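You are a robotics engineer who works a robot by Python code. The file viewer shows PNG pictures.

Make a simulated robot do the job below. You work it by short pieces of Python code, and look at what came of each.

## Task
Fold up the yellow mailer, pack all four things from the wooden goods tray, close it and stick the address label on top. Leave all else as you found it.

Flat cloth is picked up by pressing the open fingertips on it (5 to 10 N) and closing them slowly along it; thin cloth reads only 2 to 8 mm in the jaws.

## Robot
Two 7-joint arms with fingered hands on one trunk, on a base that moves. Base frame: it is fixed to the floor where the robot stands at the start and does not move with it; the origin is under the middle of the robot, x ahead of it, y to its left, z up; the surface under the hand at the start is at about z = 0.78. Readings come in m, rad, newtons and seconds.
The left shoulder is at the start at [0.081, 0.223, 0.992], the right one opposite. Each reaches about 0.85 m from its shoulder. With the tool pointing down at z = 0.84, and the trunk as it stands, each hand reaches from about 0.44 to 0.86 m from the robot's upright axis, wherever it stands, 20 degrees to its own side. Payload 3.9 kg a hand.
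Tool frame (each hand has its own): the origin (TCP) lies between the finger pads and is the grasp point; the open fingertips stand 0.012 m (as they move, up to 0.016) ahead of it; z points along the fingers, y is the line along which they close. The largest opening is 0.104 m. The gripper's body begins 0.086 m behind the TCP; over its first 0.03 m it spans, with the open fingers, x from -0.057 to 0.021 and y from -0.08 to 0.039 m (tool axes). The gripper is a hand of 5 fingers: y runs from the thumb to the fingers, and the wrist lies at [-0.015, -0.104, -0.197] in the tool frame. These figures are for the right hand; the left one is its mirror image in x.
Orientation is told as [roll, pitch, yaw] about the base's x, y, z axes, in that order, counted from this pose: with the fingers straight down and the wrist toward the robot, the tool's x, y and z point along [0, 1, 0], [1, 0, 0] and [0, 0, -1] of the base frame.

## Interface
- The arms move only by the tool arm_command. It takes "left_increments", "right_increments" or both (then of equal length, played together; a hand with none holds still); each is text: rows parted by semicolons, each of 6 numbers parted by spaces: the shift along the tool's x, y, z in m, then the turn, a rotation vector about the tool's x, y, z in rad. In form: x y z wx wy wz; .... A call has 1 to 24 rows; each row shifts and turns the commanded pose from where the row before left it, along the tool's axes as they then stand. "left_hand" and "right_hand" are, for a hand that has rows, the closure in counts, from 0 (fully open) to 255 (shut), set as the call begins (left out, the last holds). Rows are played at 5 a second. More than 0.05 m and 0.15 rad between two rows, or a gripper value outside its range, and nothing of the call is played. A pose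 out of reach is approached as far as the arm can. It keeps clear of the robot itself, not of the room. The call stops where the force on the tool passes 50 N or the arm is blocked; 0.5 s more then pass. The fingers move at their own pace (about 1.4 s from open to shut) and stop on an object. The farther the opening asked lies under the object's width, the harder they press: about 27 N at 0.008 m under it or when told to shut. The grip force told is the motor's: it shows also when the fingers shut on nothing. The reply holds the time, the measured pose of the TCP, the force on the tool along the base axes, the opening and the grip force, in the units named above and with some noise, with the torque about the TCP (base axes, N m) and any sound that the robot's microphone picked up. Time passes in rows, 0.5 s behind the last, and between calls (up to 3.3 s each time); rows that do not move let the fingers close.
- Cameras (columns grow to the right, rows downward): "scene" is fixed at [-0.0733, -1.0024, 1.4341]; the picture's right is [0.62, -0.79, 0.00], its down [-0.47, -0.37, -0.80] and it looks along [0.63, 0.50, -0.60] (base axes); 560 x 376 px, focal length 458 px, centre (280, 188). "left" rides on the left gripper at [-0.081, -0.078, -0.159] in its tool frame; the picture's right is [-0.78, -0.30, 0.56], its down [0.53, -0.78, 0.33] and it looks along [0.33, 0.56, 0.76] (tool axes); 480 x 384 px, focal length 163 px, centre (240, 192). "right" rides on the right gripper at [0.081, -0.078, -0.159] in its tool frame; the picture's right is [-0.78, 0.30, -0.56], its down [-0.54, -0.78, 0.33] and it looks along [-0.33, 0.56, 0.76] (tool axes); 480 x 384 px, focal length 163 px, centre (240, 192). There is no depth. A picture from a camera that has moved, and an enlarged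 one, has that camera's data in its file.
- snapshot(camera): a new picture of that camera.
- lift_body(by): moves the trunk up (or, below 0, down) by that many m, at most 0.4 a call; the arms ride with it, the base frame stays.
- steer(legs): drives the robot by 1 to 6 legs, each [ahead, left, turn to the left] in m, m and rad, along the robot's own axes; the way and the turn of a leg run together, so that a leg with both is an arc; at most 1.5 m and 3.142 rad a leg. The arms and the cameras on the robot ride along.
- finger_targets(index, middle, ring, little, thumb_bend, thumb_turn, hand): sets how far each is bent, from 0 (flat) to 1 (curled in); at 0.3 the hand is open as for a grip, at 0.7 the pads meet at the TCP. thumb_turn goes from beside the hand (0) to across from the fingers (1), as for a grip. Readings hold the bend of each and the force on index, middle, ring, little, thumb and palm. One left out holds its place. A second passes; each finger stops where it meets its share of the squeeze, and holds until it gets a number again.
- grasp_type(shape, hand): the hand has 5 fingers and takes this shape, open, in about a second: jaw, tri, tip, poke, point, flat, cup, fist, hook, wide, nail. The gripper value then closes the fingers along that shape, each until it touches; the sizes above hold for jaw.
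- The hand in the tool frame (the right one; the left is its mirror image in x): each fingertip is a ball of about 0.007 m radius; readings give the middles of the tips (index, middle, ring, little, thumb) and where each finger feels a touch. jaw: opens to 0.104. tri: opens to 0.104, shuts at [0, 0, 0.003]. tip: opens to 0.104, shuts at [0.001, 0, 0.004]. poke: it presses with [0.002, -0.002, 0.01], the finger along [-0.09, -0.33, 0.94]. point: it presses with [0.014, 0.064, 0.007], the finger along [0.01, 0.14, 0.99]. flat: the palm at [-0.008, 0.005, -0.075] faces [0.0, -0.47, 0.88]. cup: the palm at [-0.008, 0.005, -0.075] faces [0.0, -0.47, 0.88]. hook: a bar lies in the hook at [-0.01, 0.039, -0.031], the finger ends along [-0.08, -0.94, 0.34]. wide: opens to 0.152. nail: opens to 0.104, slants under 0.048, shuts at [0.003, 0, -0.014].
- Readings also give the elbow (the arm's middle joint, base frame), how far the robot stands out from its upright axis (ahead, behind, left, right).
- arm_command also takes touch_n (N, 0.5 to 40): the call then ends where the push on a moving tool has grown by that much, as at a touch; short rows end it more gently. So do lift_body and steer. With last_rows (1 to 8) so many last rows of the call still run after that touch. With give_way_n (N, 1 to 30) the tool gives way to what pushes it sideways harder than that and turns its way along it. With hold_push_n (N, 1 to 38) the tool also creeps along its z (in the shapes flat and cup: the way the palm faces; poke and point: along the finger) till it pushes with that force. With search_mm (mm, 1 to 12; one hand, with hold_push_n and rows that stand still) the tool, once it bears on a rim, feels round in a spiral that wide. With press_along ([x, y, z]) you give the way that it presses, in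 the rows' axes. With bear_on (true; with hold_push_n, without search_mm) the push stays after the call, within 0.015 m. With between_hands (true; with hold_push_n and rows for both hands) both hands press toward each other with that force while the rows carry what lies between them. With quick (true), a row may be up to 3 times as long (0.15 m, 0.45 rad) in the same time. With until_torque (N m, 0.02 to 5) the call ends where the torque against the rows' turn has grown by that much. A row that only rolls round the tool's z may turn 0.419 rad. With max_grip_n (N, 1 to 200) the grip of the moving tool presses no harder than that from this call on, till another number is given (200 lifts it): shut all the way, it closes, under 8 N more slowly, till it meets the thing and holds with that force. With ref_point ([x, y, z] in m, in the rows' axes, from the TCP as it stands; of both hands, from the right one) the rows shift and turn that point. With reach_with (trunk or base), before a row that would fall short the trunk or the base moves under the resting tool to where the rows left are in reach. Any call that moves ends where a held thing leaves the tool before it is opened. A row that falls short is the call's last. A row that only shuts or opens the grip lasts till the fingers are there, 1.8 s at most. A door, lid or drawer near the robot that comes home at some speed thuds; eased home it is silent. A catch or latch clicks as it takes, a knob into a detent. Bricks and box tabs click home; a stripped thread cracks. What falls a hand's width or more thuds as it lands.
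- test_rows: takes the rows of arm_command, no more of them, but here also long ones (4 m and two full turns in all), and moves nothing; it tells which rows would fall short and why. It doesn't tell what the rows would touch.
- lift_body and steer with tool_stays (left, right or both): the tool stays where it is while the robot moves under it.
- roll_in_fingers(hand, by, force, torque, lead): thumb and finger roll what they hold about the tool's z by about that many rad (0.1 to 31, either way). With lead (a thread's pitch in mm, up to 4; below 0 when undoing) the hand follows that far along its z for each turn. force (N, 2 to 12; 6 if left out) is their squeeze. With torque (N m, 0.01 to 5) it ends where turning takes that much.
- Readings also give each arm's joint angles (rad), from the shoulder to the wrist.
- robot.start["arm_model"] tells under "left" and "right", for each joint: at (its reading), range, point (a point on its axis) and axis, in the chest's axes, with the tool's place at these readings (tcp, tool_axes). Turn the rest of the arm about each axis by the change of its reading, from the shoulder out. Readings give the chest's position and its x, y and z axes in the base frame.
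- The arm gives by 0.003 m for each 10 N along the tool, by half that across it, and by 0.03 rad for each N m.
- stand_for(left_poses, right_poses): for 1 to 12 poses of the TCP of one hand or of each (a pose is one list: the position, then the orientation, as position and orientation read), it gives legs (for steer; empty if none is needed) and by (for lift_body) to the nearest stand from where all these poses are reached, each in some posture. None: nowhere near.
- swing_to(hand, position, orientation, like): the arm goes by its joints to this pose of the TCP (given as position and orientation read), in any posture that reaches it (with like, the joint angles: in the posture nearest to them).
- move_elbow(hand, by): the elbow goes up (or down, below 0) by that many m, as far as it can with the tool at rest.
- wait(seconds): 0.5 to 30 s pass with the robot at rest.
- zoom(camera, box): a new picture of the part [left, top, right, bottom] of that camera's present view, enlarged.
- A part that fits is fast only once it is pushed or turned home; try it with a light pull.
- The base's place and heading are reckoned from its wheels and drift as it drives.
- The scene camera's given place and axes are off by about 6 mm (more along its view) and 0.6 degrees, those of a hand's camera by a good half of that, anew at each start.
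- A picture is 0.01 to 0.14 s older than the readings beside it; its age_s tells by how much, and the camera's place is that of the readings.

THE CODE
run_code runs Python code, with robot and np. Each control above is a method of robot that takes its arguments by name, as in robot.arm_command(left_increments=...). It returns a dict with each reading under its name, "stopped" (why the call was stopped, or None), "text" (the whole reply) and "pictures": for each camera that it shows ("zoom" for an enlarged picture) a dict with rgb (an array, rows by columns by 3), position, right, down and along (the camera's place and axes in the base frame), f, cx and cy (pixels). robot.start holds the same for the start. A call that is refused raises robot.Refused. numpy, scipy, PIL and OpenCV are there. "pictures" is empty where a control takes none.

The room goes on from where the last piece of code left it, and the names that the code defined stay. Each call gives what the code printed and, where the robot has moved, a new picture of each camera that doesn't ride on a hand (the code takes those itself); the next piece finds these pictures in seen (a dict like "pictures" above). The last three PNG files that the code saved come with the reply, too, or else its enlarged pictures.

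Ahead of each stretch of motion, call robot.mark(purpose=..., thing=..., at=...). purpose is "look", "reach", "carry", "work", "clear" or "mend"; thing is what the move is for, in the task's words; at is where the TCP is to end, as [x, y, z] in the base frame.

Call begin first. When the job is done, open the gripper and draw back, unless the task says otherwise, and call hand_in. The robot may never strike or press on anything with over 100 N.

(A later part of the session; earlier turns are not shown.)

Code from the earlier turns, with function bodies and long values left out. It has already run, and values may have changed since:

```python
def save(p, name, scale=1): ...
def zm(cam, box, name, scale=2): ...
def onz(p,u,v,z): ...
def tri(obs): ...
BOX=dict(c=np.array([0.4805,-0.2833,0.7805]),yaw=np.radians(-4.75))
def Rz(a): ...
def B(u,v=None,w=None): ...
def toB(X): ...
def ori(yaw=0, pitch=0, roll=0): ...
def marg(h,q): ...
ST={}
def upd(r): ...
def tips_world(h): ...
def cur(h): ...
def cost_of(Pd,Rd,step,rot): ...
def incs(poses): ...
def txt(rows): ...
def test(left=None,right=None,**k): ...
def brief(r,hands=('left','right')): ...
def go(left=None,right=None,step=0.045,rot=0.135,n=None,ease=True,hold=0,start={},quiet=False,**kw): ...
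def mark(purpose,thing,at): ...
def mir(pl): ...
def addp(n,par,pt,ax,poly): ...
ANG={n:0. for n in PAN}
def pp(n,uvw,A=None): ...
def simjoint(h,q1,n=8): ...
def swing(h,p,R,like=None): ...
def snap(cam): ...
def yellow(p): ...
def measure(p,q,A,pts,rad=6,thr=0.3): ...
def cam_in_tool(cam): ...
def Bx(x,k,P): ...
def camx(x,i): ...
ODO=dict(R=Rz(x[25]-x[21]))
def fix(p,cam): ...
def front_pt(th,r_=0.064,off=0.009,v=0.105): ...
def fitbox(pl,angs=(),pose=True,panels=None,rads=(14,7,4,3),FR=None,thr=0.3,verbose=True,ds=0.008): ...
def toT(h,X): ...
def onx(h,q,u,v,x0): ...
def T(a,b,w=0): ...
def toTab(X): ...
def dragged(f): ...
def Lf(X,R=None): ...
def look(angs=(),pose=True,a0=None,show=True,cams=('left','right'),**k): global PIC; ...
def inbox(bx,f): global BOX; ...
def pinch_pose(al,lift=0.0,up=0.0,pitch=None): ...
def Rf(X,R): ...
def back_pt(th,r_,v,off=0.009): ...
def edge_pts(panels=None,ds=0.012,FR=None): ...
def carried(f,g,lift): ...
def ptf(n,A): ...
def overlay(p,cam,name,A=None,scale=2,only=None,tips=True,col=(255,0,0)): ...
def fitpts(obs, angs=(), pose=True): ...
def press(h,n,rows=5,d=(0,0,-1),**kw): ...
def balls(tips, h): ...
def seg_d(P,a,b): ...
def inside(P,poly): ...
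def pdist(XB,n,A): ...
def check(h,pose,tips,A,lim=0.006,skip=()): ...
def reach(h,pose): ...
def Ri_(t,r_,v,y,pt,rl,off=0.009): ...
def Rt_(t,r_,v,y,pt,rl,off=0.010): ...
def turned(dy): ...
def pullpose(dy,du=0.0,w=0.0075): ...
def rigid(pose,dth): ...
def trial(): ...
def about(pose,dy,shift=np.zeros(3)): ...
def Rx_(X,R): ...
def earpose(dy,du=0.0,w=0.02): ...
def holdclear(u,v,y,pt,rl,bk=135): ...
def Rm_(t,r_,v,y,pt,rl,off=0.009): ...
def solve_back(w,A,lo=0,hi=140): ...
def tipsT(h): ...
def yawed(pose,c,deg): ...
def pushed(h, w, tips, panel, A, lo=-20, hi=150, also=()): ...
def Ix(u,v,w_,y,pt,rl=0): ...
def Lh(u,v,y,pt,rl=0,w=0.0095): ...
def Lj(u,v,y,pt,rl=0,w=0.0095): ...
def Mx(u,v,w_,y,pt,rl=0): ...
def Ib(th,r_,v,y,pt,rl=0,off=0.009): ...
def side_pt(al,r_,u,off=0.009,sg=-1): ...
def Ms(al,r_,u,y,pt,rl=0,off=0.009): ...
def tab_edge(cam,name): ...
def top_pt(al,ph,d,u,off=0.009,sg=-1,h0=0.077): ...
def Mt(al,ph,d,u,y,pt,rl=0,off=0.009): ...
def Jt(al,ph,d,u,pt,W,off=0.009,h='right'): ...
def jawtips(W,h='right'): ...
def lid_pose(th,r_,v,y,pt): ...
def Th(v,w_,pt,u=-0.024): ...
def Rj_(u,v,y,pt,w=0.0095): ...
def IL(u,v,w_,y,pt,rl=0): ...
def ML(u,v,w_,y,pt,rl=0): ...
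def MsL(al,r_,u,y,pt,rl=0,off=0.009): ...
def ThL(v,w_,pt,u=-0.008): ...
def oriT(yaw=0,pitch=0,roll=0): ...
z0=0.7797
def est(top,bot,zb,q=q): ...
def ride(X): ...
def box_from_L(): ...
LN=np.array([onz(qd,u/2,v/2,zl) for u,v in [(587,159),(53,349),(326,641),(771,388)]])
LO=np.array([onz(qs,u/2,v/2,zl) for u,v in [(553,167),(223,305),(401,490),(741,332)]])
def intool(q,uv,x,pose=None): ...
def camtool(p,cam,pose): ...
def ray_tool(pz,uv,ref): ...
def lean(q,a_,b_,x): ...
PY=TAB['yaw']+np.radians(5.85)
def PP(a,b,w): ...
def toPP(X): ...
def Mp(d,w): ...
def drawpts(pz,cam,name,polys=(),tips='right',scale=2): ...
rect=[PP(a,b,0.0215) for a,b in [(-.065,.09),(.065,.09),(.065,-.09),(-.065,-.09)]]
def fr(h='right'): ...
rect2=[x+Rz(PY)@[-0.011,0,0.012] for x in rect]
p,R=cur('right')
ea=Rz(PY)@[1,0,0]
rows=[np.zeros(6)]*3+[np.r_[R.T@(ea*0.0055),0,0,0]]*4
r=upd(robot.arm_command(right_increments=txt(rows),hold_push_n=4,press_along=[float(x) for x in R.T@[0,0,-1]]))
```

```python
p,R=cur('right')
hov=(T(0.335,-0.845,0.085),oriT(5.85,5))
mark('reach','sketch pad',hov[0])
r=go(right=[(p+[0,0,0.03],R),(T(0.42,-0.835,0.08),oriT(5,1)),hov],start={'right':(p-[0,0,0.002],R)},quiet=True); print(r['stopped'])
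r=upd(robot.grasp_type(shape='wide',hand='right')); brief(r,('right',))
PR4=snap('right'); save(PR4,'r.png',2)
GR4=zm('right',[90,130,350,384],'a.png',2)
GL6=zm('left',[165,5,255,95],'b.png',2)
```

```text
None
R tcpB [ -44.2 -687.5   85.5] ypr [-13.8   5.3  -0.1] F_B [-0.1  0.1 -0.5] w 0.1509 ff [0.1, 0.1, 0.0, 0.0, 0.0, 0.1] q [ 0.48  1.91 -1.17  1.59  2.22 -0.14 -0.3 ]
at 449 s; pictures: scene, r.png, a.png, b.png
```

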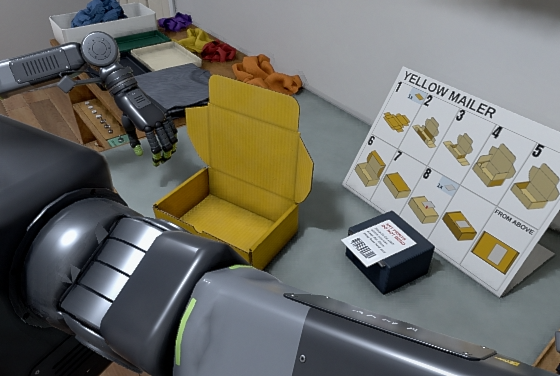

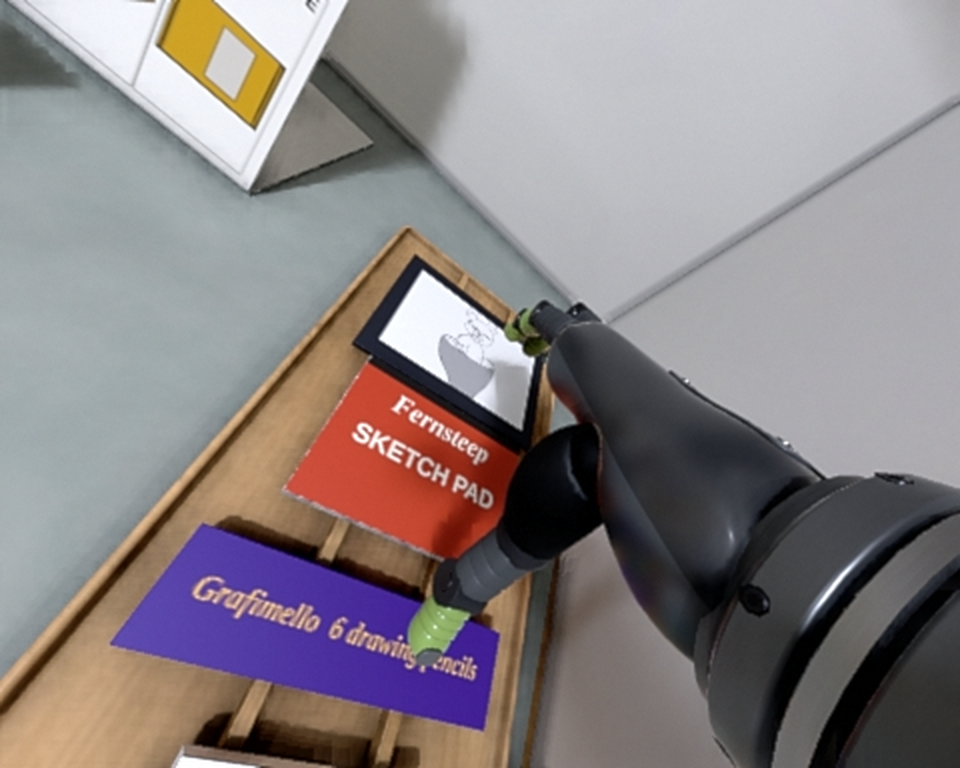

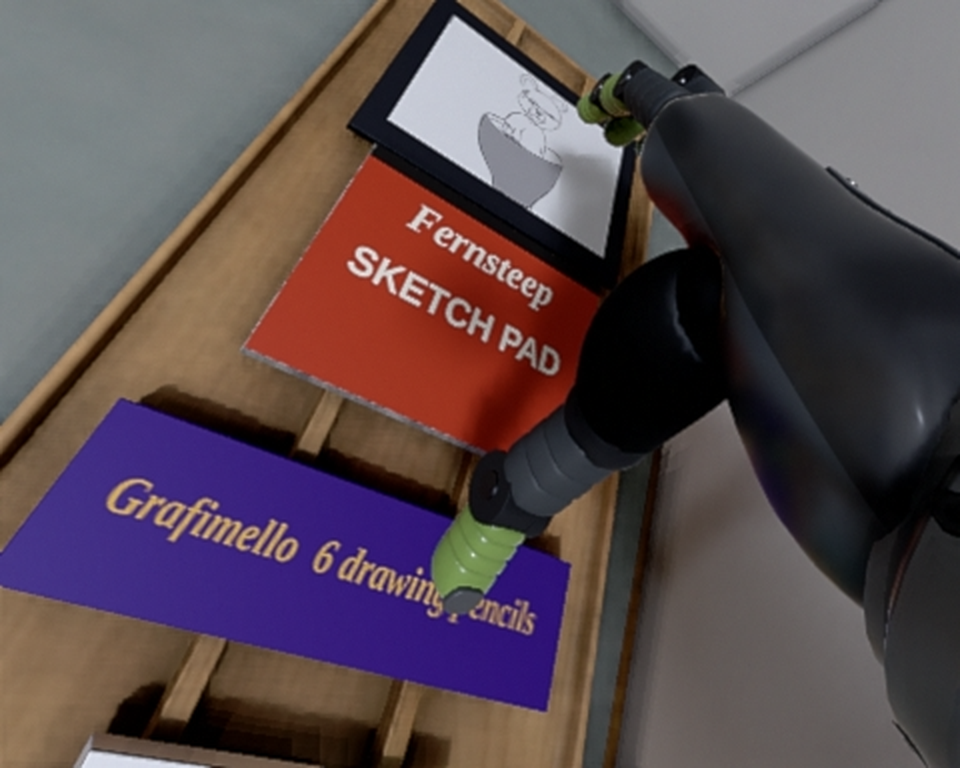

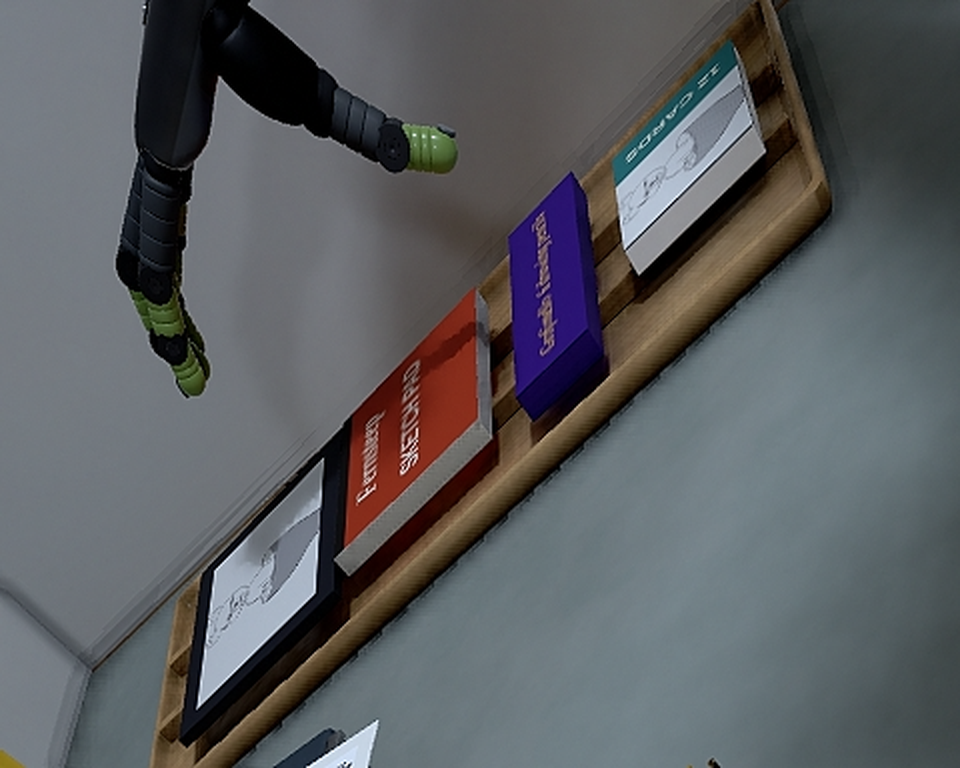

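```python
print('elbow',np.round(toTab(np.array(ST['right_elbow'])),3))
qa=fix(GR4,'right'); qb=fix(GL6,'left'); qc=fix(PR4,'right')
def T2(nm,a_,b_,qa=qa,qb=qb):
    X,e=tri([(qa,a_[0]/2,a_[1]/2),(qb,b_[0]/2,b_[1]/2)]); print(nm,np.round(toPP(X)*1000,1),e[0]); return X
T2('pad NL top',(245,346),(477,420)); T2('pad FL top',(377,146),(336,559)); T2('pen FL',(122,399),(515,395)); T2('pen FR',(571,564),(509,236)); T2('pen NR',(548,711),(572,171))
T2('pen NL',(110,643),(586,336),qa=qc); T2('cards FL top',(86,750),(624,251)); T2('cards FL bot',(94,735),(639,275))
def O(nm,q,uv,w): print(nm,np.round(toPP(onz(q,uv[0]/2,uv[1]/2,z0+w))*1000,1))
O('pad N',qa,(480,450),.0257);O('pad NL',qa,(245,346),.0257);O('pad FL',qa,(377,146),.0257);O('print NL',qa,(347,124),.0215);O('print FL',qc,(416,254),.0215)
O('cards F',qa,(300,767),.027)
for uv in [(753,127),(733,42),(613,159),(624,251)]: O('cards',qb,uv,.027)
O('rail1 top L',qa,(327,392),.0157);O('rail1 top R',qa,(343,399),.0157);O('rail2 L',qa,(394,680),.0157);O('rail2 R',qa,(417,684),.0157)
O('rim L in',qa,(100,363),.0147);O('rim L out',qa,(90,355),.0147);O('rim R in',qa,(597,600),.0147);O('rim R out',qa,(608,600),.0147)
```

```text
elbow [-0.024 -0.868  0.46 ]
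pad NL top [-195.1   73.    25.9] 0.0002
pad FL top [-92.   72.3  25.6] 0.0004
pen FL [-222.3   94.3   28.8] 0.0003
pen FR [-222.5  -84.8   28.2] 0.0005
pen NR [-266.7  -85.9   27.6] 0.0004
pen NL [-265.5   95.4   26.4] 0.0007
cards FL top [-291.    52.7   26.9] 0.0003
cards FL bot [-291.3   51.3   15.4] 0.0002
pad N [-195.5  -29.    25.7]
pad NL [-194.9   73.    25.7]
pad FL [-91.6  72.3  25.7]
print NL [-87.1  89.4  21.5]
print FL [43.6 89.8 21.5]
cards F [-288.4   -1.6   27. ]
cards [-364.8   55.8   27. ]
cards [-365.6  -46.8   27. ]
cards [-291.9  -54.    27. ]
cards [-291.3   52.6   27. ]
rail1 top L [-196.2   37.8   15.7]
rail1 top R [-196.2   30.9   15.7]
rail2 L [-269.   -27.4   15.7]
rail2 R [-268.7  -36.4   15.7]
rim L in [-214.   107.1   14.7]
rim L out [-212.9  110.9   14.7]
rim R in [-230.3 -113.5   14.7]
rim R out [-229.  -120.    14.7]
at 449 s; pictures: none, as the robot has not moved
```

```python
def oriP(yaw=0,pitch=0,roll=0): return oriT(5.85+yaw,pitch,roll)
mark('reach','sketch pad',PP(-0.145,0.003,0.025))
r=go(right=[(PP(-0.1445,0.003,0.045),oriP(0,6))],n=4,right_hand=66,hold=1)
TP=np.array(ST['right_fingertips']); print(TP,ST['right_bend']); print(np.round(toPP(tips_world('right'))*1000,1))
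GL7=zm('left',[175,20,235,80],'b.png',2); q7=fix(GL7,'left')
```

```text
> right joints allow a turn about the tool's z of: [0.0, 0.0]
L tcpB [-10.4 199.1 125.4] ypr [-90.    0.2   0. ] F_B [ 0.1 -0.3 -0.1] w 0.0432 ff [0.1, 0.1, 0.0, 0.0, 0.0, 0.1] q [ 1.14  0.94 -1.05  1.68  1.86 -1.37 -1.03]
R tcpB [ -34.4 -683.1   46.3] ypr [-13.9   5.9   0.1] F_B [ 0.6 -0.1 -1.1] w 0.1123 ff [0.0, 0.0, 0.0, 0.0, 0.0, 0.1] q [ 0.42  1.82 -1.16  1.54  2.18 -0.07 -0.27]
[[ 0.0063  0.0633  0.0003]
 [-0.0112  0.063   0.0019]
 [-0.027   0.0644 -0.002 ]
 [-0.0427  0.0615 -0.0217]
 [ 0.0002 -0.0639 -0.0004]] [0.28, 0.28, 0.27, 0.27, 0.38, 0.97]
[[ -80.8   12.1   52.5]
 [ -80.9   -5.4   50.9]
 [ -79.9  -21.2   54.9]
 [ -84.8  -36.9   74.1]
 [-207.4    5.9   40.1]]
at 451 s; pictures: scene, b.png
```

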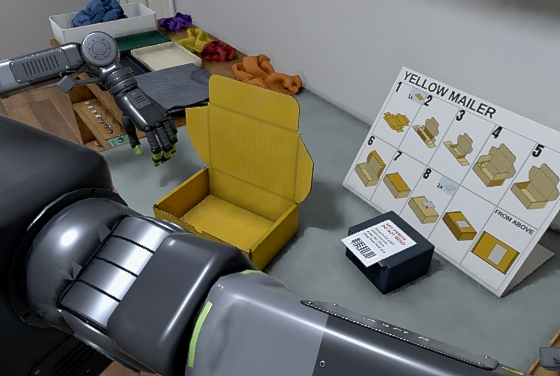

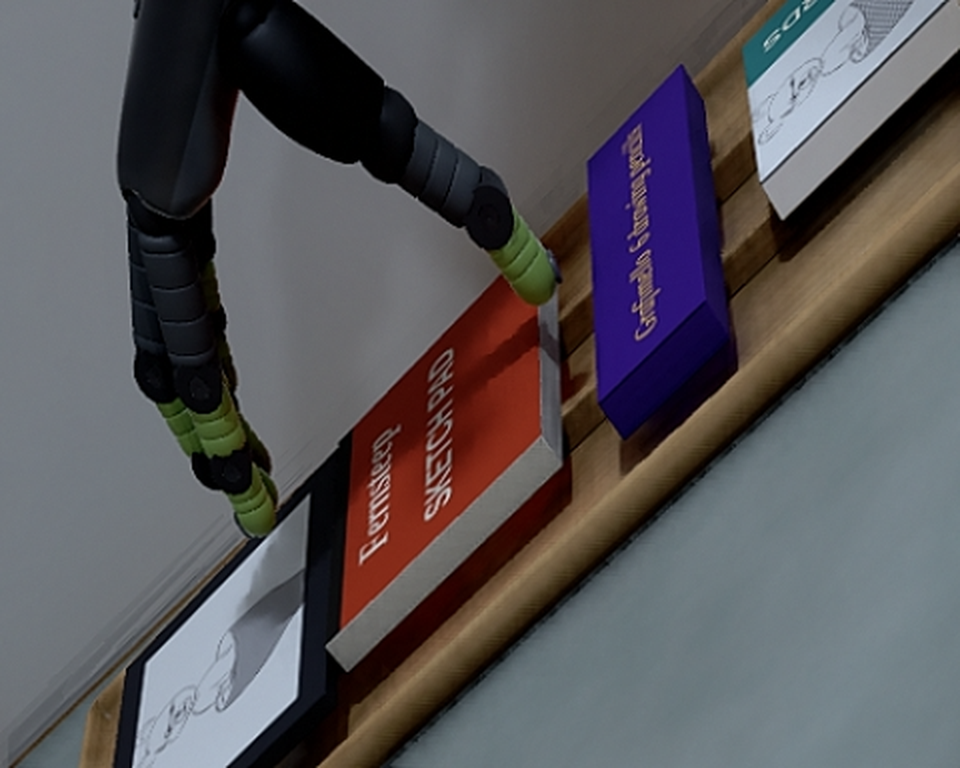

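```python
lean(q7,(492,209),(534,280),0.0); lean(q7,(232,467),(255,515),0.006); lean(q7,(200,382),(232,467),0.006)
print('wide open again'); 
```

```text
[ 0.     -0.0621 -0.021 ] [ 0.     -0.0627  0.0007] lean -1.5 len 0.0217
[ 0.006   0.0606 -0.0133] [0.006  0.0641 0.0015] lean 13.1 len 0.0152
[ 0.006   0.0522 -0.0369] [ 0.006   0.0606 -0.0133] lean 19.6 len 0.025
wide open again
at 451 s; pictures: none, as the robot has not moved
```

```python
TPm=TP[1]+[0,-0.002,0.0004]
def Mq(a,w,pt,b=-0.008): R_=oriP(0,pt); return (PP(a,b,w)-R_@TPm,R_)
wps=[Mq(-0.0828,0.0305,4),Mq(-0.089,0.0295,3.5),Mq(-0.0955,0.028,3),Mq(-0.0965,0.019,-1)]
r=go(right=wps[:1],n=3,right_hand=74,touch_n=5,quiet=True); print(r['stopped'],np.round(toPP(tips_world('right'))*1000,1))
if not r['stopped']:
    r=go(right=wps[1:],n=6,ease=False,touch_n=6); print(np.round(toPP(tips_world('right'))*1000,1))
drawpts(robot.zoom(camera='right',box=[120,100,360,320])['pictures']['zoom'],'right','a.png')
drawpts(robot.zoom(camera='left',box=[175,20,235,80])['pictures']['zoom'],'left','b.png')
```

```text
stopped in row 3 (right hand): the force on the tool changed by as much as was asked; the commanded pose now lies on the row's line, as far along as the tool got [[ -83.6   10.6   33.6]
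 [ -81.9   -5.5   34. ]
 [ -82.5  -22.7   36.6]
 [ -89.3  -38.3   55.9]
 [-205.5    5.6   26.3]]
at 453 s; pictures: scene, a.png, b.png
```

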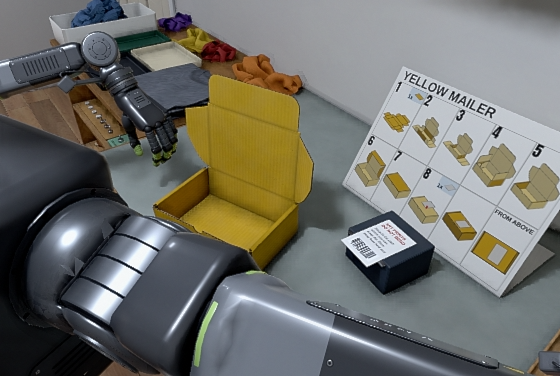

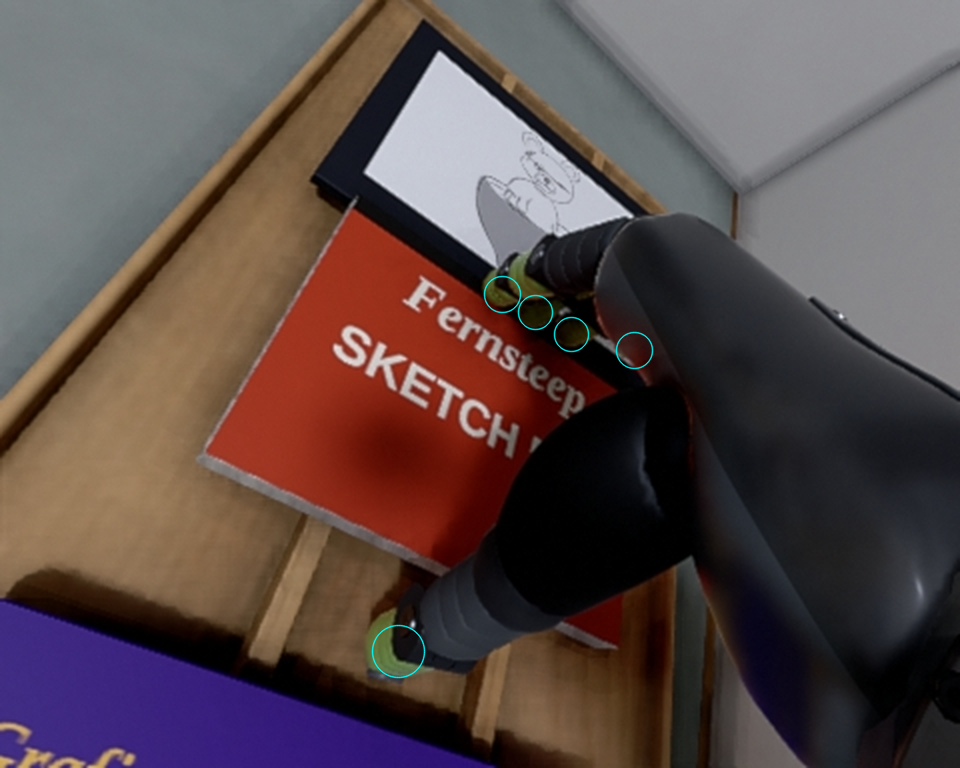

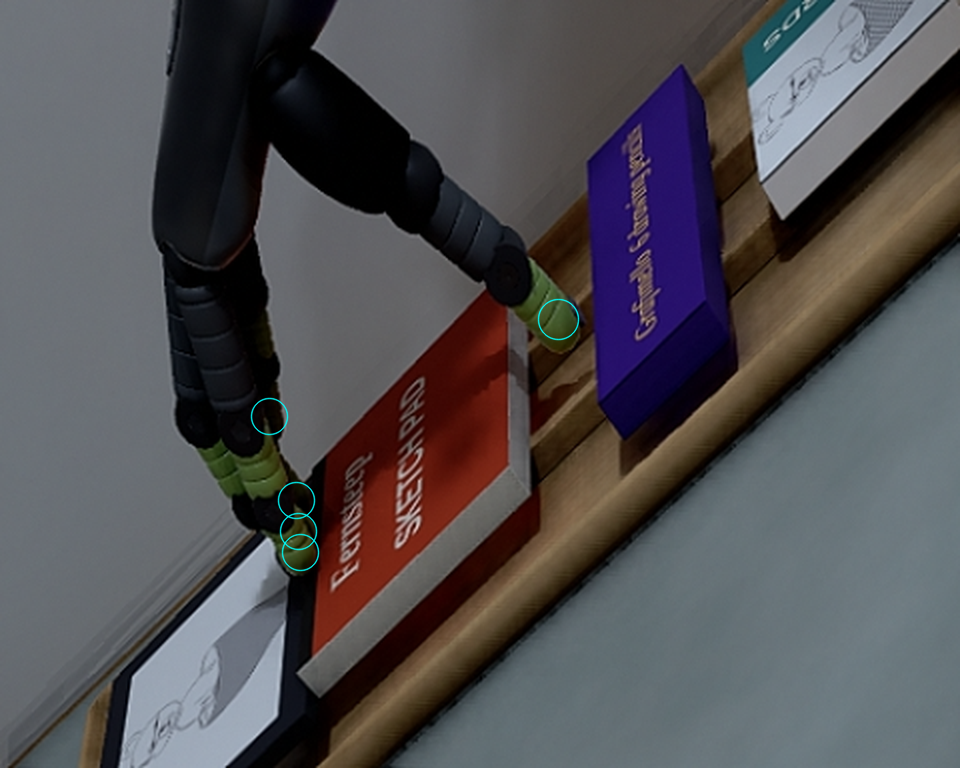

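```python
print(r['text'])
za=robot.zoom(camera='right',box=[120,100,360,320])['pictures']['zoom']; zb=robot.zoom(camera='left',box=[175,20,235,80])['pictures']['zoom']
qa=fix(za,'right'); qb=fix(zb,'left')
T2('pad NL top',(204,450),(510,463),qa,qb); T2('pad FL top',(357,198),(298,672),qa,qb); O('pad NR',qa,(620,646),.0257); O('print NL',qa,(310,177),.0215); O('print FL',qa,(423,18),.0215)
```

```text
clock: 452.8
left_position: [0.3935, -0.2833, 0.9051]
left_orientation: [0.0, -0.001, -1.51]
left_contact_force: [-0.2, 0.6, 0.2]
left_wrist_torque: [-0.01, -0.01, 0.02]
left_gripper_width: 0.0432
left_gripper_force: 0.1
left_shape: jaw
left_bend: [0.54, 0.53, 0.54, 0.53, 0.53, 1.0]
left_finger forces: [0.0, 0.0, 0.1, 0.1, 0.0, 0.1]
left_fingertips: [[-0.0066, 0.0278, 0.0038], [0.0111, 0.0294, 0.0037], [0.0271, 0.0282, 0.001], [0.0423, 0.0318, -0.0125], [-0.0002, -0.0298, 0.0025]]
left_joint angles: [1.141, 0.939, -1.049, 1.676, 1.855, -1.368, -1.033]
left_elbow: [0.1288, -0.0493, 1.0636]
right_position: [0.4229, -1.1654, 0.8112]
right_orientation: [0.002, -0.078, -0.187]
right_contact_force: [-0.3, 0.5, 1.8]
right_wrist_torque: [0.02, -0.06, 0.0]
right_gripper_width: 0.1078
right_gripper_force: 0.0
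right_shape: wide
right_bend: [0.29, 0.28, 0.28, 0.29, 0.36, 0.97]
right_finger forces: [0.0, 0.8, 0.0, 0.1, 0.1, 0.0]
right_fingertips: [[0.0056, 0.0608, 0.0027], [-0.0105, 0.0626, 0.0024], [-0.0277, 0.0623, -0.0003], [-0.0433, 0.0571, -0.0201], [0.0, -0.0613, 0.0004]]
right_touch: [-, [-0.0092, 0.0655, 0.0099], -, -, -]
right_joint angles: [0.361, 1.787, -1.121, 1.504, 2.152, -0.084, -0.244]
right_elbow: [0.0896, -1.094, 1.2054]
right joints allow a turn about the tool's z of: [0.0, 0.0]
trunk travel left (down, up): [-0.269, 0.122]
robot x, y, heading: [-0.011, -0.5518, 0.149]
stands out: [0.519, 0.385, 0.553, 0.738]
chest position: [-0.0246, -0.557, 1.1538]
chest axes: [[0.9871, 0.1502, -0.0551], [-0.1503, 0.9886, 0.0012], [0.0547, 0.0071, 0.9985]]
stopped in row 3 (right hand): the force on the tool changed by as much as was asked; the commanded pose now lies on the row's line, as far along as the tool got
pad NL top [-181.9   73.9   27.1] 0.0008
pad FL top [-78.7  74.1  26.3] 0.0005
pad NR [-179.6  -75.2   25.7]
print NL [-79.6  91.1  21.5]
print FL [52.2 91.5 21.5]
at 453 s; pictures: 602_zoom.png, 603_zoom.png
```

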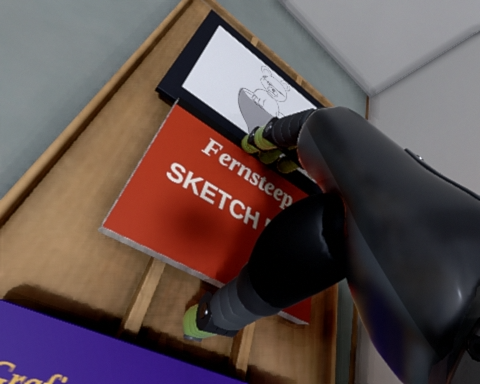

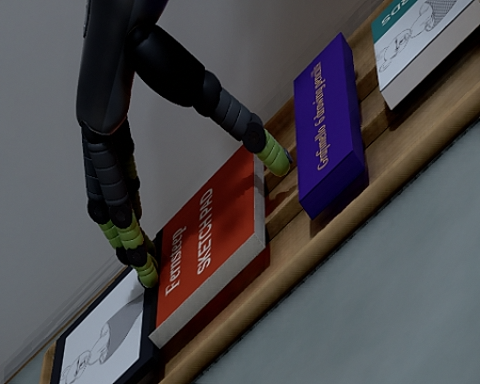

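```python
p,R=cur('right')
mark('mend','sketch pad',PP(-0.13,0.003,0.037))
r=go(right=[(p+[0,0,0.004]+0.004*ea,R),(p+[0,0,0.005]+0.0125*ea,R)],n=2,quiet=True); print(r['stopped'],np.round(toPP(tips_world('right'))*1000,1))
r=upd(robot.move_elbow(hand='right',by=-0.14)); brief(r,('right',)); print('elbow',np.round(toTab(np.array(ST['right_elbow'])),3)); print(np.round(toPP(tips_world('right'))*1000,1))
def two(boxr=[120,100,360,320],boxl=[175,20,235,80],polys=()):
    global qa,qb
    za=robot.zoom(camera='right',box=boxr)['pictures']['zoom']; zb=robot.zoom(camera='left',box=boxl)['pictures']['zoom']
    qa=fix(za,'right'); qb=fix(zb,'left'); drawpts(za,'right','a.png',polys); drawpts(zb,'left','b.png',polys)
def prect(a0,a1,b0,b1,w): return [PP(a/1000,b/1000,w/1000) for a,b in [(a0,b0),(a1,b0),(a1,b1),(a0,b1)]]
two(polys=[prect(-181.5,-77,-75,74,25.7)])
```

```text
None [[ -72.2   10.8   36.5]
 [ -71.7   -6.2   35.9]
 [ -71.1  -22.5   39.5]
 [ -77.7  -38.2   58.8]
 [-194.2    5.6   29.8]]
R tcpB [ -24.2 -686.3   34.6] ypr [-14.2   4.2   0.1] F_B [-0.1 -0.1  0.1] w 0.1083 ff [0.0, 0.0, 0.0, 0.0, 0.0, 0.0] q [ 2.4   1.95 -2.48  1.47  1.32 -0.67  0.  ]
elbow [-0.06  -0.874  0.286]
[[ -72.3   10.5   36.4]
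 [ -71.8   -6.5   35.8]
 [ -71.1  -22.9   39.4]
 [ -77.8  -38.5   58.7]
 [-194.2    5.3   29.7]]
at 457 s; pictures: scene, a.png, b.png
```

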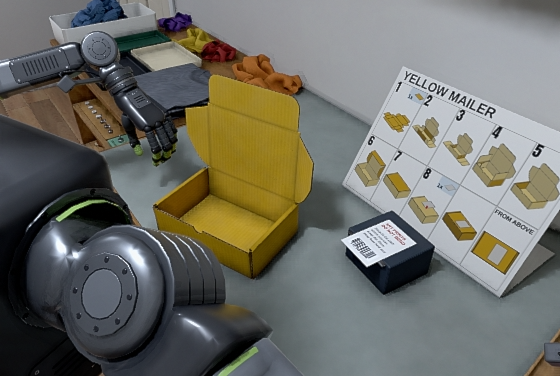

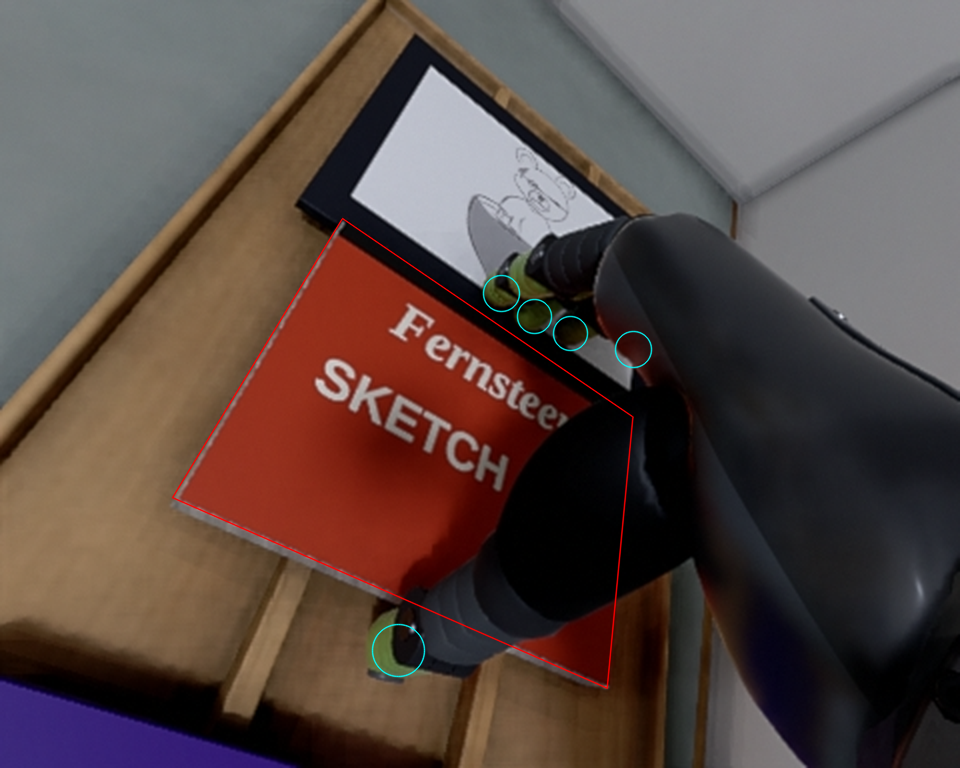

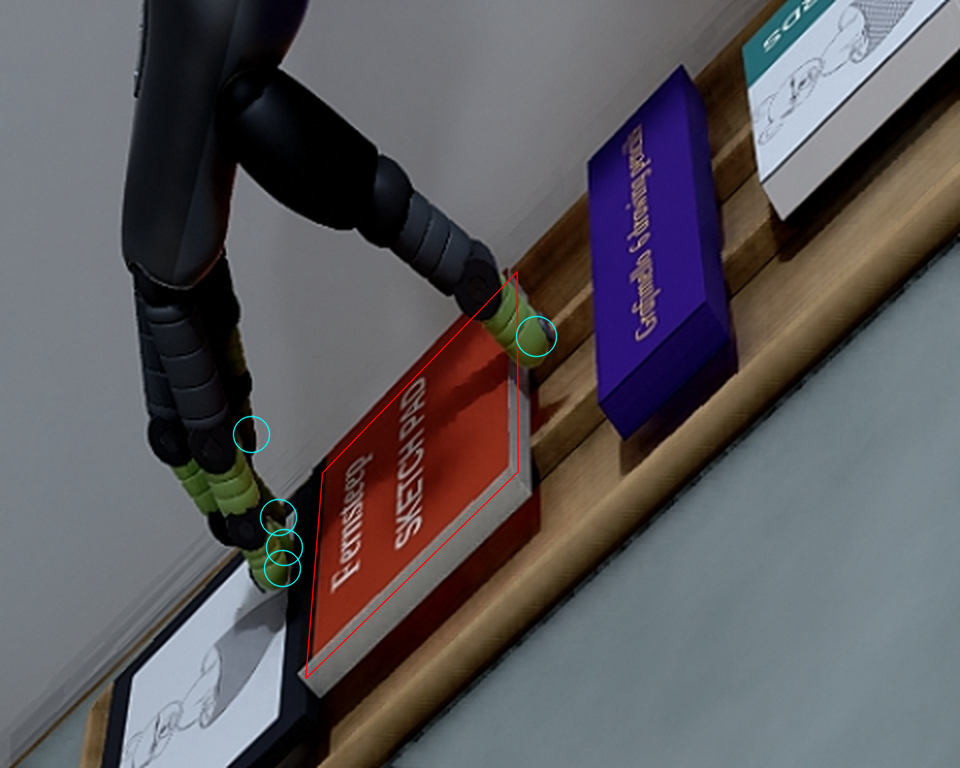

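```python
TP=np.array(ST['right_fingertips']); TPm=TP[1].copy()
wps=[Mq(-0.0702,0.0325,3),Mq(-0.0705,0.0295,3),Mq(-0.078,0.0293,3),Mq(-0.087,0.028,2.5),Mq(-0.090,0.019,0.5)]
r=go(right=wps,n=8,ease=False,touch_n=6); print(np.round(toPP(tips_world('right'))*1000,1))
two()
```

```text
> right_touch: [[0.0054, 0.0533, -0.0036], -, -, -, -]
  > right joints allow a turn about the tool's z of: [2.967, -0.349]
L tcpB [-10.4 198.9 125.4] ypr [-90.    0.2   0. ] F_B [-0.1  0.9 -0.3] w 0.0432 ff [0.0, 0.1, 0.1, 0.0, 0.1, 0.1] q [ 1.14  0.94 -1.04  1.68  1.85 -1.37 -1.03]
R tcpB [ -42.5 -683.1   22.2] ypr [-13.9   0.6  -0.1] F_B [ 1.8 -0.9  0.6] w 0.1079 ff [0.5, 0.0, 0.0, 0.0, 0.1, 0.1] q [ 2.35  1.96 -2.46  1.48  1.33 -0.7  -0.  ]
[[ -90.9    9.4   20.2]
 [ -91.6   -7.5   20.6]
 [ -89.4  -23.9   23.2]
 [ -94.8  -39.5   43. ]
 [-213.     3.8   21.1]]
at 459 s; pictures: scene, a.png, b.png
```

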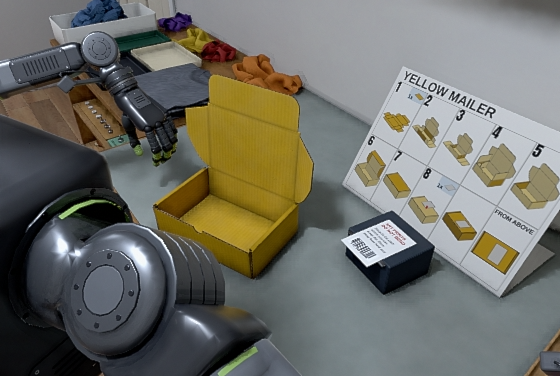

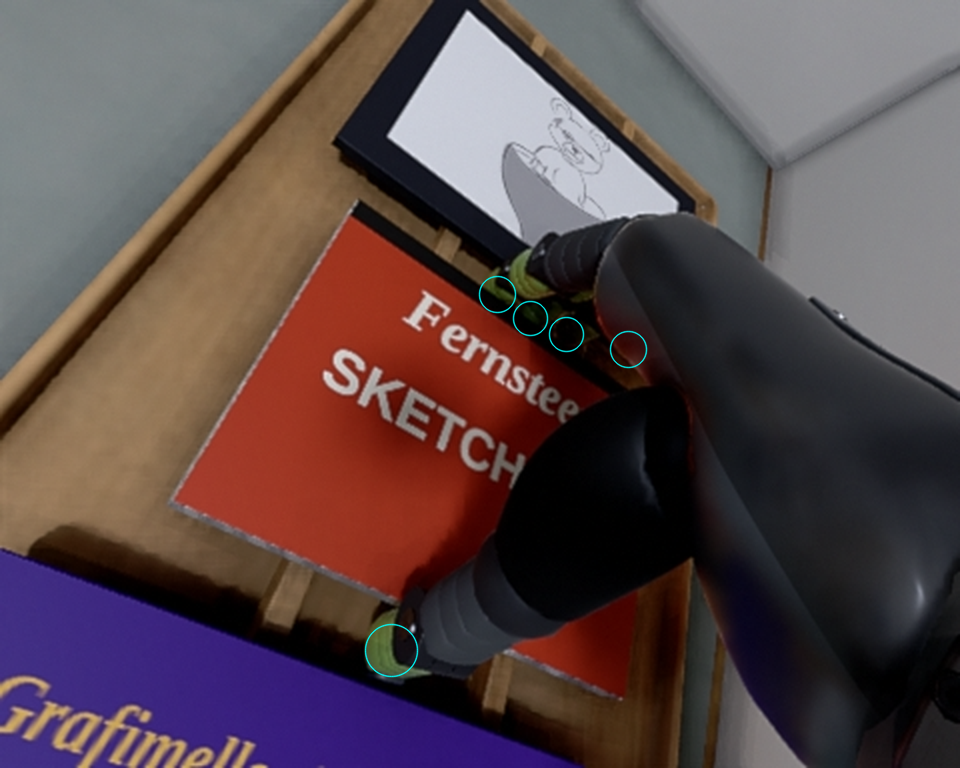

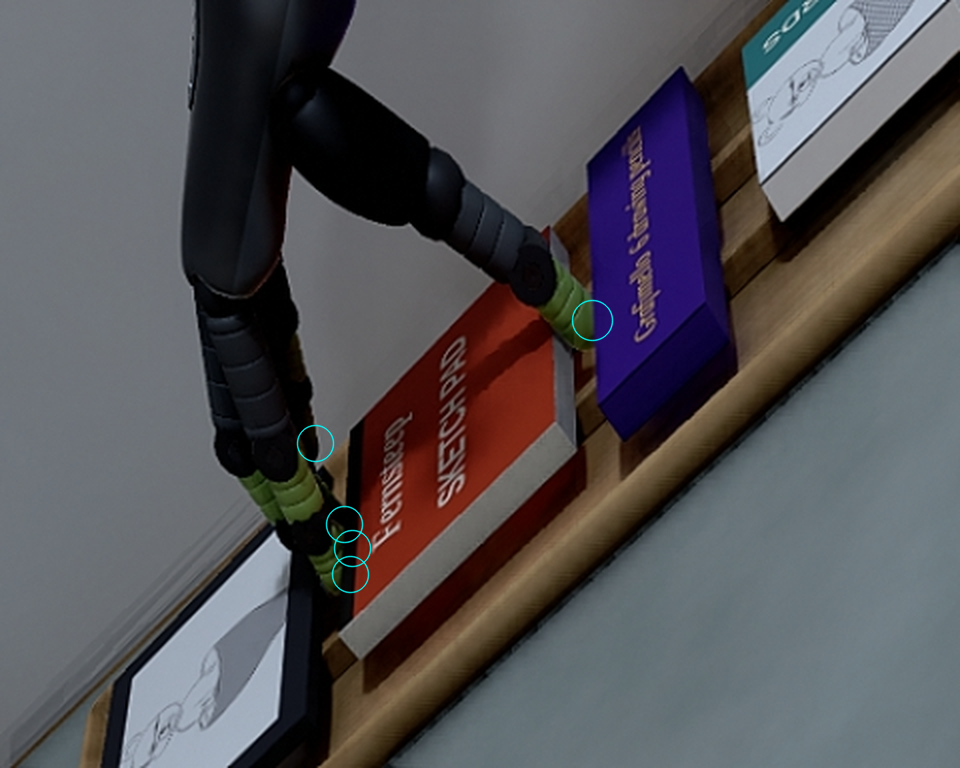

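```python
r=upd(robot.arm_command(right_increments='0 0 0 0 0 0',right_hand=255,max_grip_n=14)); fr(); print(np.round(toPP(tips_world('right'))*1000,1))
two()
```

```text
{'bend': [0.3, 0.31, 0.31, 0.35, 0.34, 0.97], 'finger forces': [4.3, 1.8, 1.7, 0.0, 8.8, 0.0], 'gripper_width': 0.0985, 'gripper_force': 13.8, 'touch': [[0.0071, 0.0521, -0.003], [-0.0109, 0.053, 0.0038], [-0.0283, 0.0539, -0.0005], None, [0.0, -0.0515, -0.0045]], 'mean force': [0.28, 0.31, 0.52], 'fingertips': [[0.0062, 0.0601, 0.0011], [-0.0117, 0.0577, 0.0039], [-0.028, 0.0578, 0.0001], [-0.0425, 0.0531, -0.0176], [-0.0002, -0.0591, 0.0021]]}
[[ -91.8   10.    22. ]
 [ -94.2   -7.9   19.3]
 [ -94.1  -24.2   23.1]
 [ -99.   -38.7   40.8]
 [-211.     3.5   19.8]]
at 460 s; pictures: scene, a.png, b.png
```

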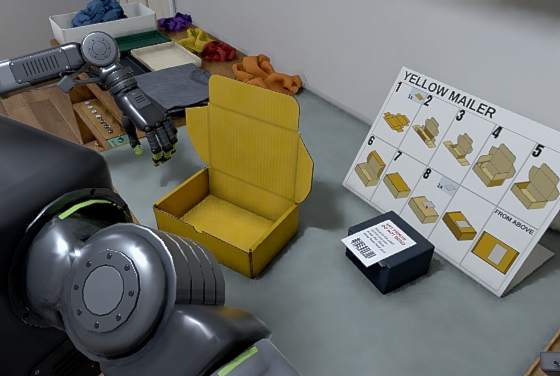

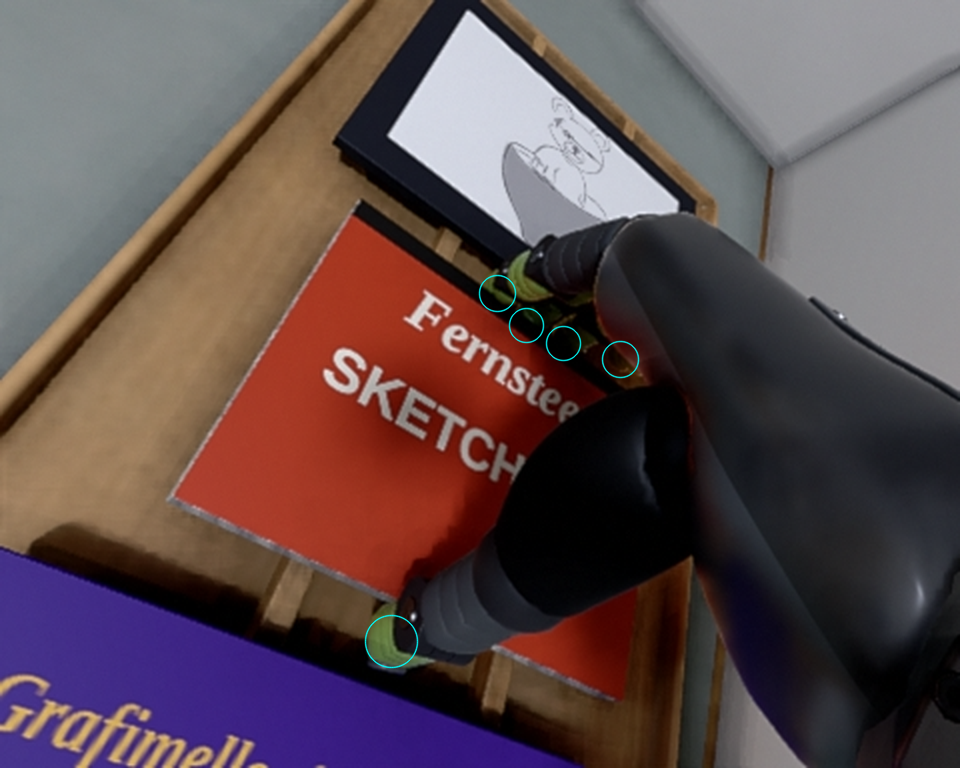

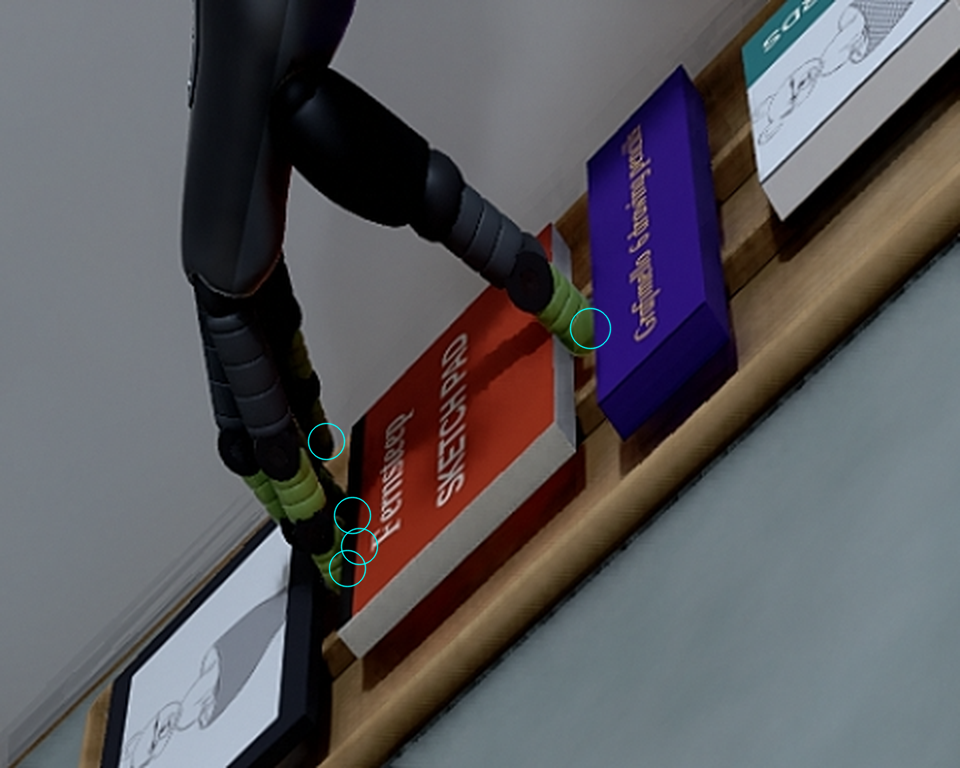

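```python
ANG.update(back=83,lid=0,dR=33)
PS=snap('scene'); PLb=snap('left')
# re-tie the scene camera to the odometry by the label's corners
d_=LN.mean(0)-LO.mean(0); print('shift',d_)
ODO['t']=ODO['t']+np.array([d_[0],d_[1],0])
BXS=robot.zoom(camera='scene',box=[130,60,350,290])['pictures']['zoom']; BXL=robot.zoom(camera='left',box=[170,70,320,240])['pictures']['zoom']
overlay(BXS,'scene','a.png',tips=False); overlay(BXL,'left','b.png',tips=False)
Rw=[(PP(-0.152,0.003,0.06),oriP(0,0)),(T(0.24,-0.70,0.11),oriT(10,0)),(B(-0.045,-0.22,0.125),ori(0,0)),(B(-0.02,-0.07,0.12),ori(0,0)),(B(0,-0.0275,0.09),ori(0,0)),(B(0,-0.0275,0.015),ori(0,0))]
r=test(right=Rw)
```

```text
shift [ 0.0023 -0.0054  0.    ]
19 rows: every row is in reach
right fingertips at the last pose, as now bent (base frame): [[0.479, -0.5, 0.793], [0.479, -0.517, 0.791], [0.48, -0.534, 0.795], [0.477, -0.549, 0.812], [0.361, -0.513, 0.793]]
at 460 s; pictures: scene, a.png, b.png
```

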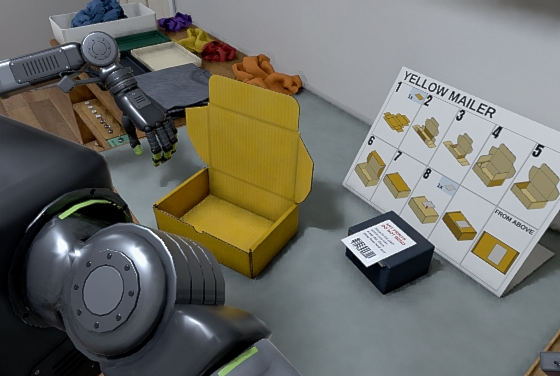

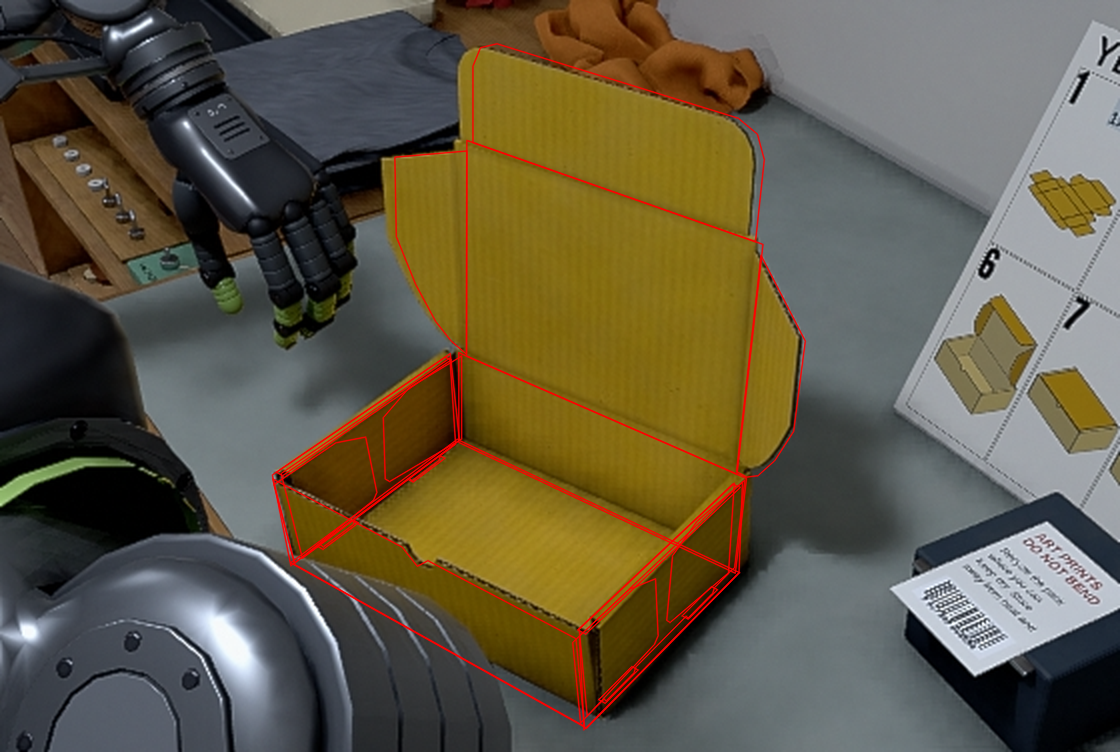

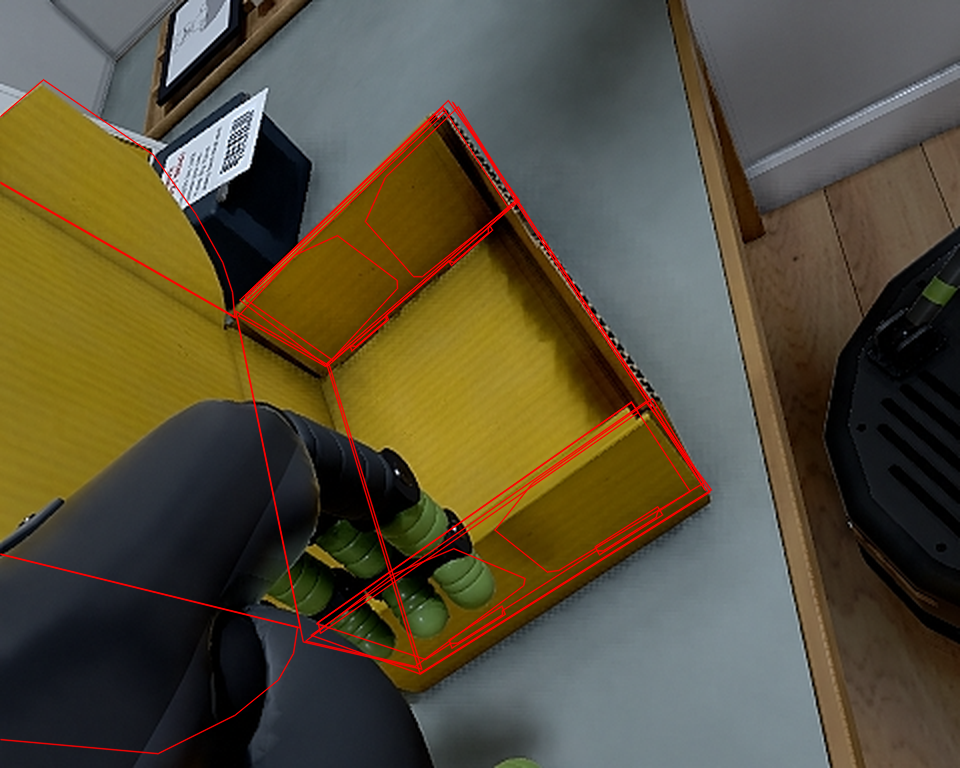

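```python
qS=fix(BXS,'scene'); qL=fix(BXL,'left')
def OB(nm,q,uv,w): X=onz(q,uv[0]/2,uv[1]/2,z0+w); print(nm,np.round(toB(X)*1000,1)); return X
OB('L back-right floor',qL,(333,372),.002);OB('L front-right floor',qL,(497,228),.002);OB('L front-left out',qL,(711,500),0);OB('L back-left out',qL,(417,695),0)
OB('S front-right out',qS,(607,718),0);OB('S back-right out',qS,(752,565),0);OB('S back-left floor',qS,(463,443),.002)
def TB(nm,a_,b_,q1,q2):
    X,e=tri([(q1,a_[0]/2,a_[1]/2),(q2,b_[0]/2,b_[1]/2)]); print(nm,np.round(toB(X)*1000,1),e[0]); return X
TB('dR top',(806,341),(44,82),qS,qL); TB('front wall R top',(582,626),(440,105),qS,qL); TB('front wall L top',(276,478),(660,398),qS,qL); TB('R strip front in',(588,617),(429,118),qS,qL);TB('L strip front out',(281,470),(648,416),qS,qL)
```

```text
L back-right floor [  76.4 -108.4    2. ]
L front-right floor [ -60.8 -111.2    2. ]
L front-left out [-77.6 121.7   0. ]
L back-left out [ 85.4 127.    0. ]
S front-right out [ -64.8 -123.1    0. ]
S back-right out [  91.7 -120.8    0. ]
S back-left floor [ 78.4 113.5   2. ]
dR top [  69.2 -161.8  201.3] 0.0002
front wall R top [ -75.3 -116.5   78.1] 0.0002
front wall L top [-82.  117.1  73.2] 0.0027
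R strip front in [ -67.5 -114.7   77.9] 0.0001
L strip front out [-75.3 120.3  73.2] 0.0031
at 460 s; pictures: none, as the robot has not moved
```

```python
BOX['c']=B(0.003,0.0015,0); BOX['yaw']+=np.radians(1.9); ANG.update(back=85,lid=1,front=87,dR=30)
p,R=cur('right')
mark('carry','sketch pad',B(0,-0.0275,0.015))
r=go(right=[(p+[0,0,0.022],R)],n=3,hold=2,quiet=True); print(r['stopped']); fr()
two()
```

```text
None
{'bend': [0.3, 0.32, 0.32, 0.37, 0.34, 0.97], 'finger forces': [8.1, 4.6, 2.4, 0.1, 14.8, 0.0], 'gripper_width': 0.0978, 'gripper_force': 13.9, 'touch': [[0.0073, 0.0519, -0.0019], [-0.0111, 0.0526, 0.0043], [-0.0272, 0.0525, -0.0007], None, [0.0015, -0.054, -0.0022]], 'mean force': [0.14, 0.14, -1.0], 'fingertips': [[0.0072, 0.0577, 0.0029], [-0.0101, 0.0573, 0.0036], [-0.0276, 0.0575, -0.0004], [-0.0431, 0.0512, -0.0155], [0.0007, -0.059, 0.0023]]}
at 461 s; pictures: scene, a.png, b.png
```

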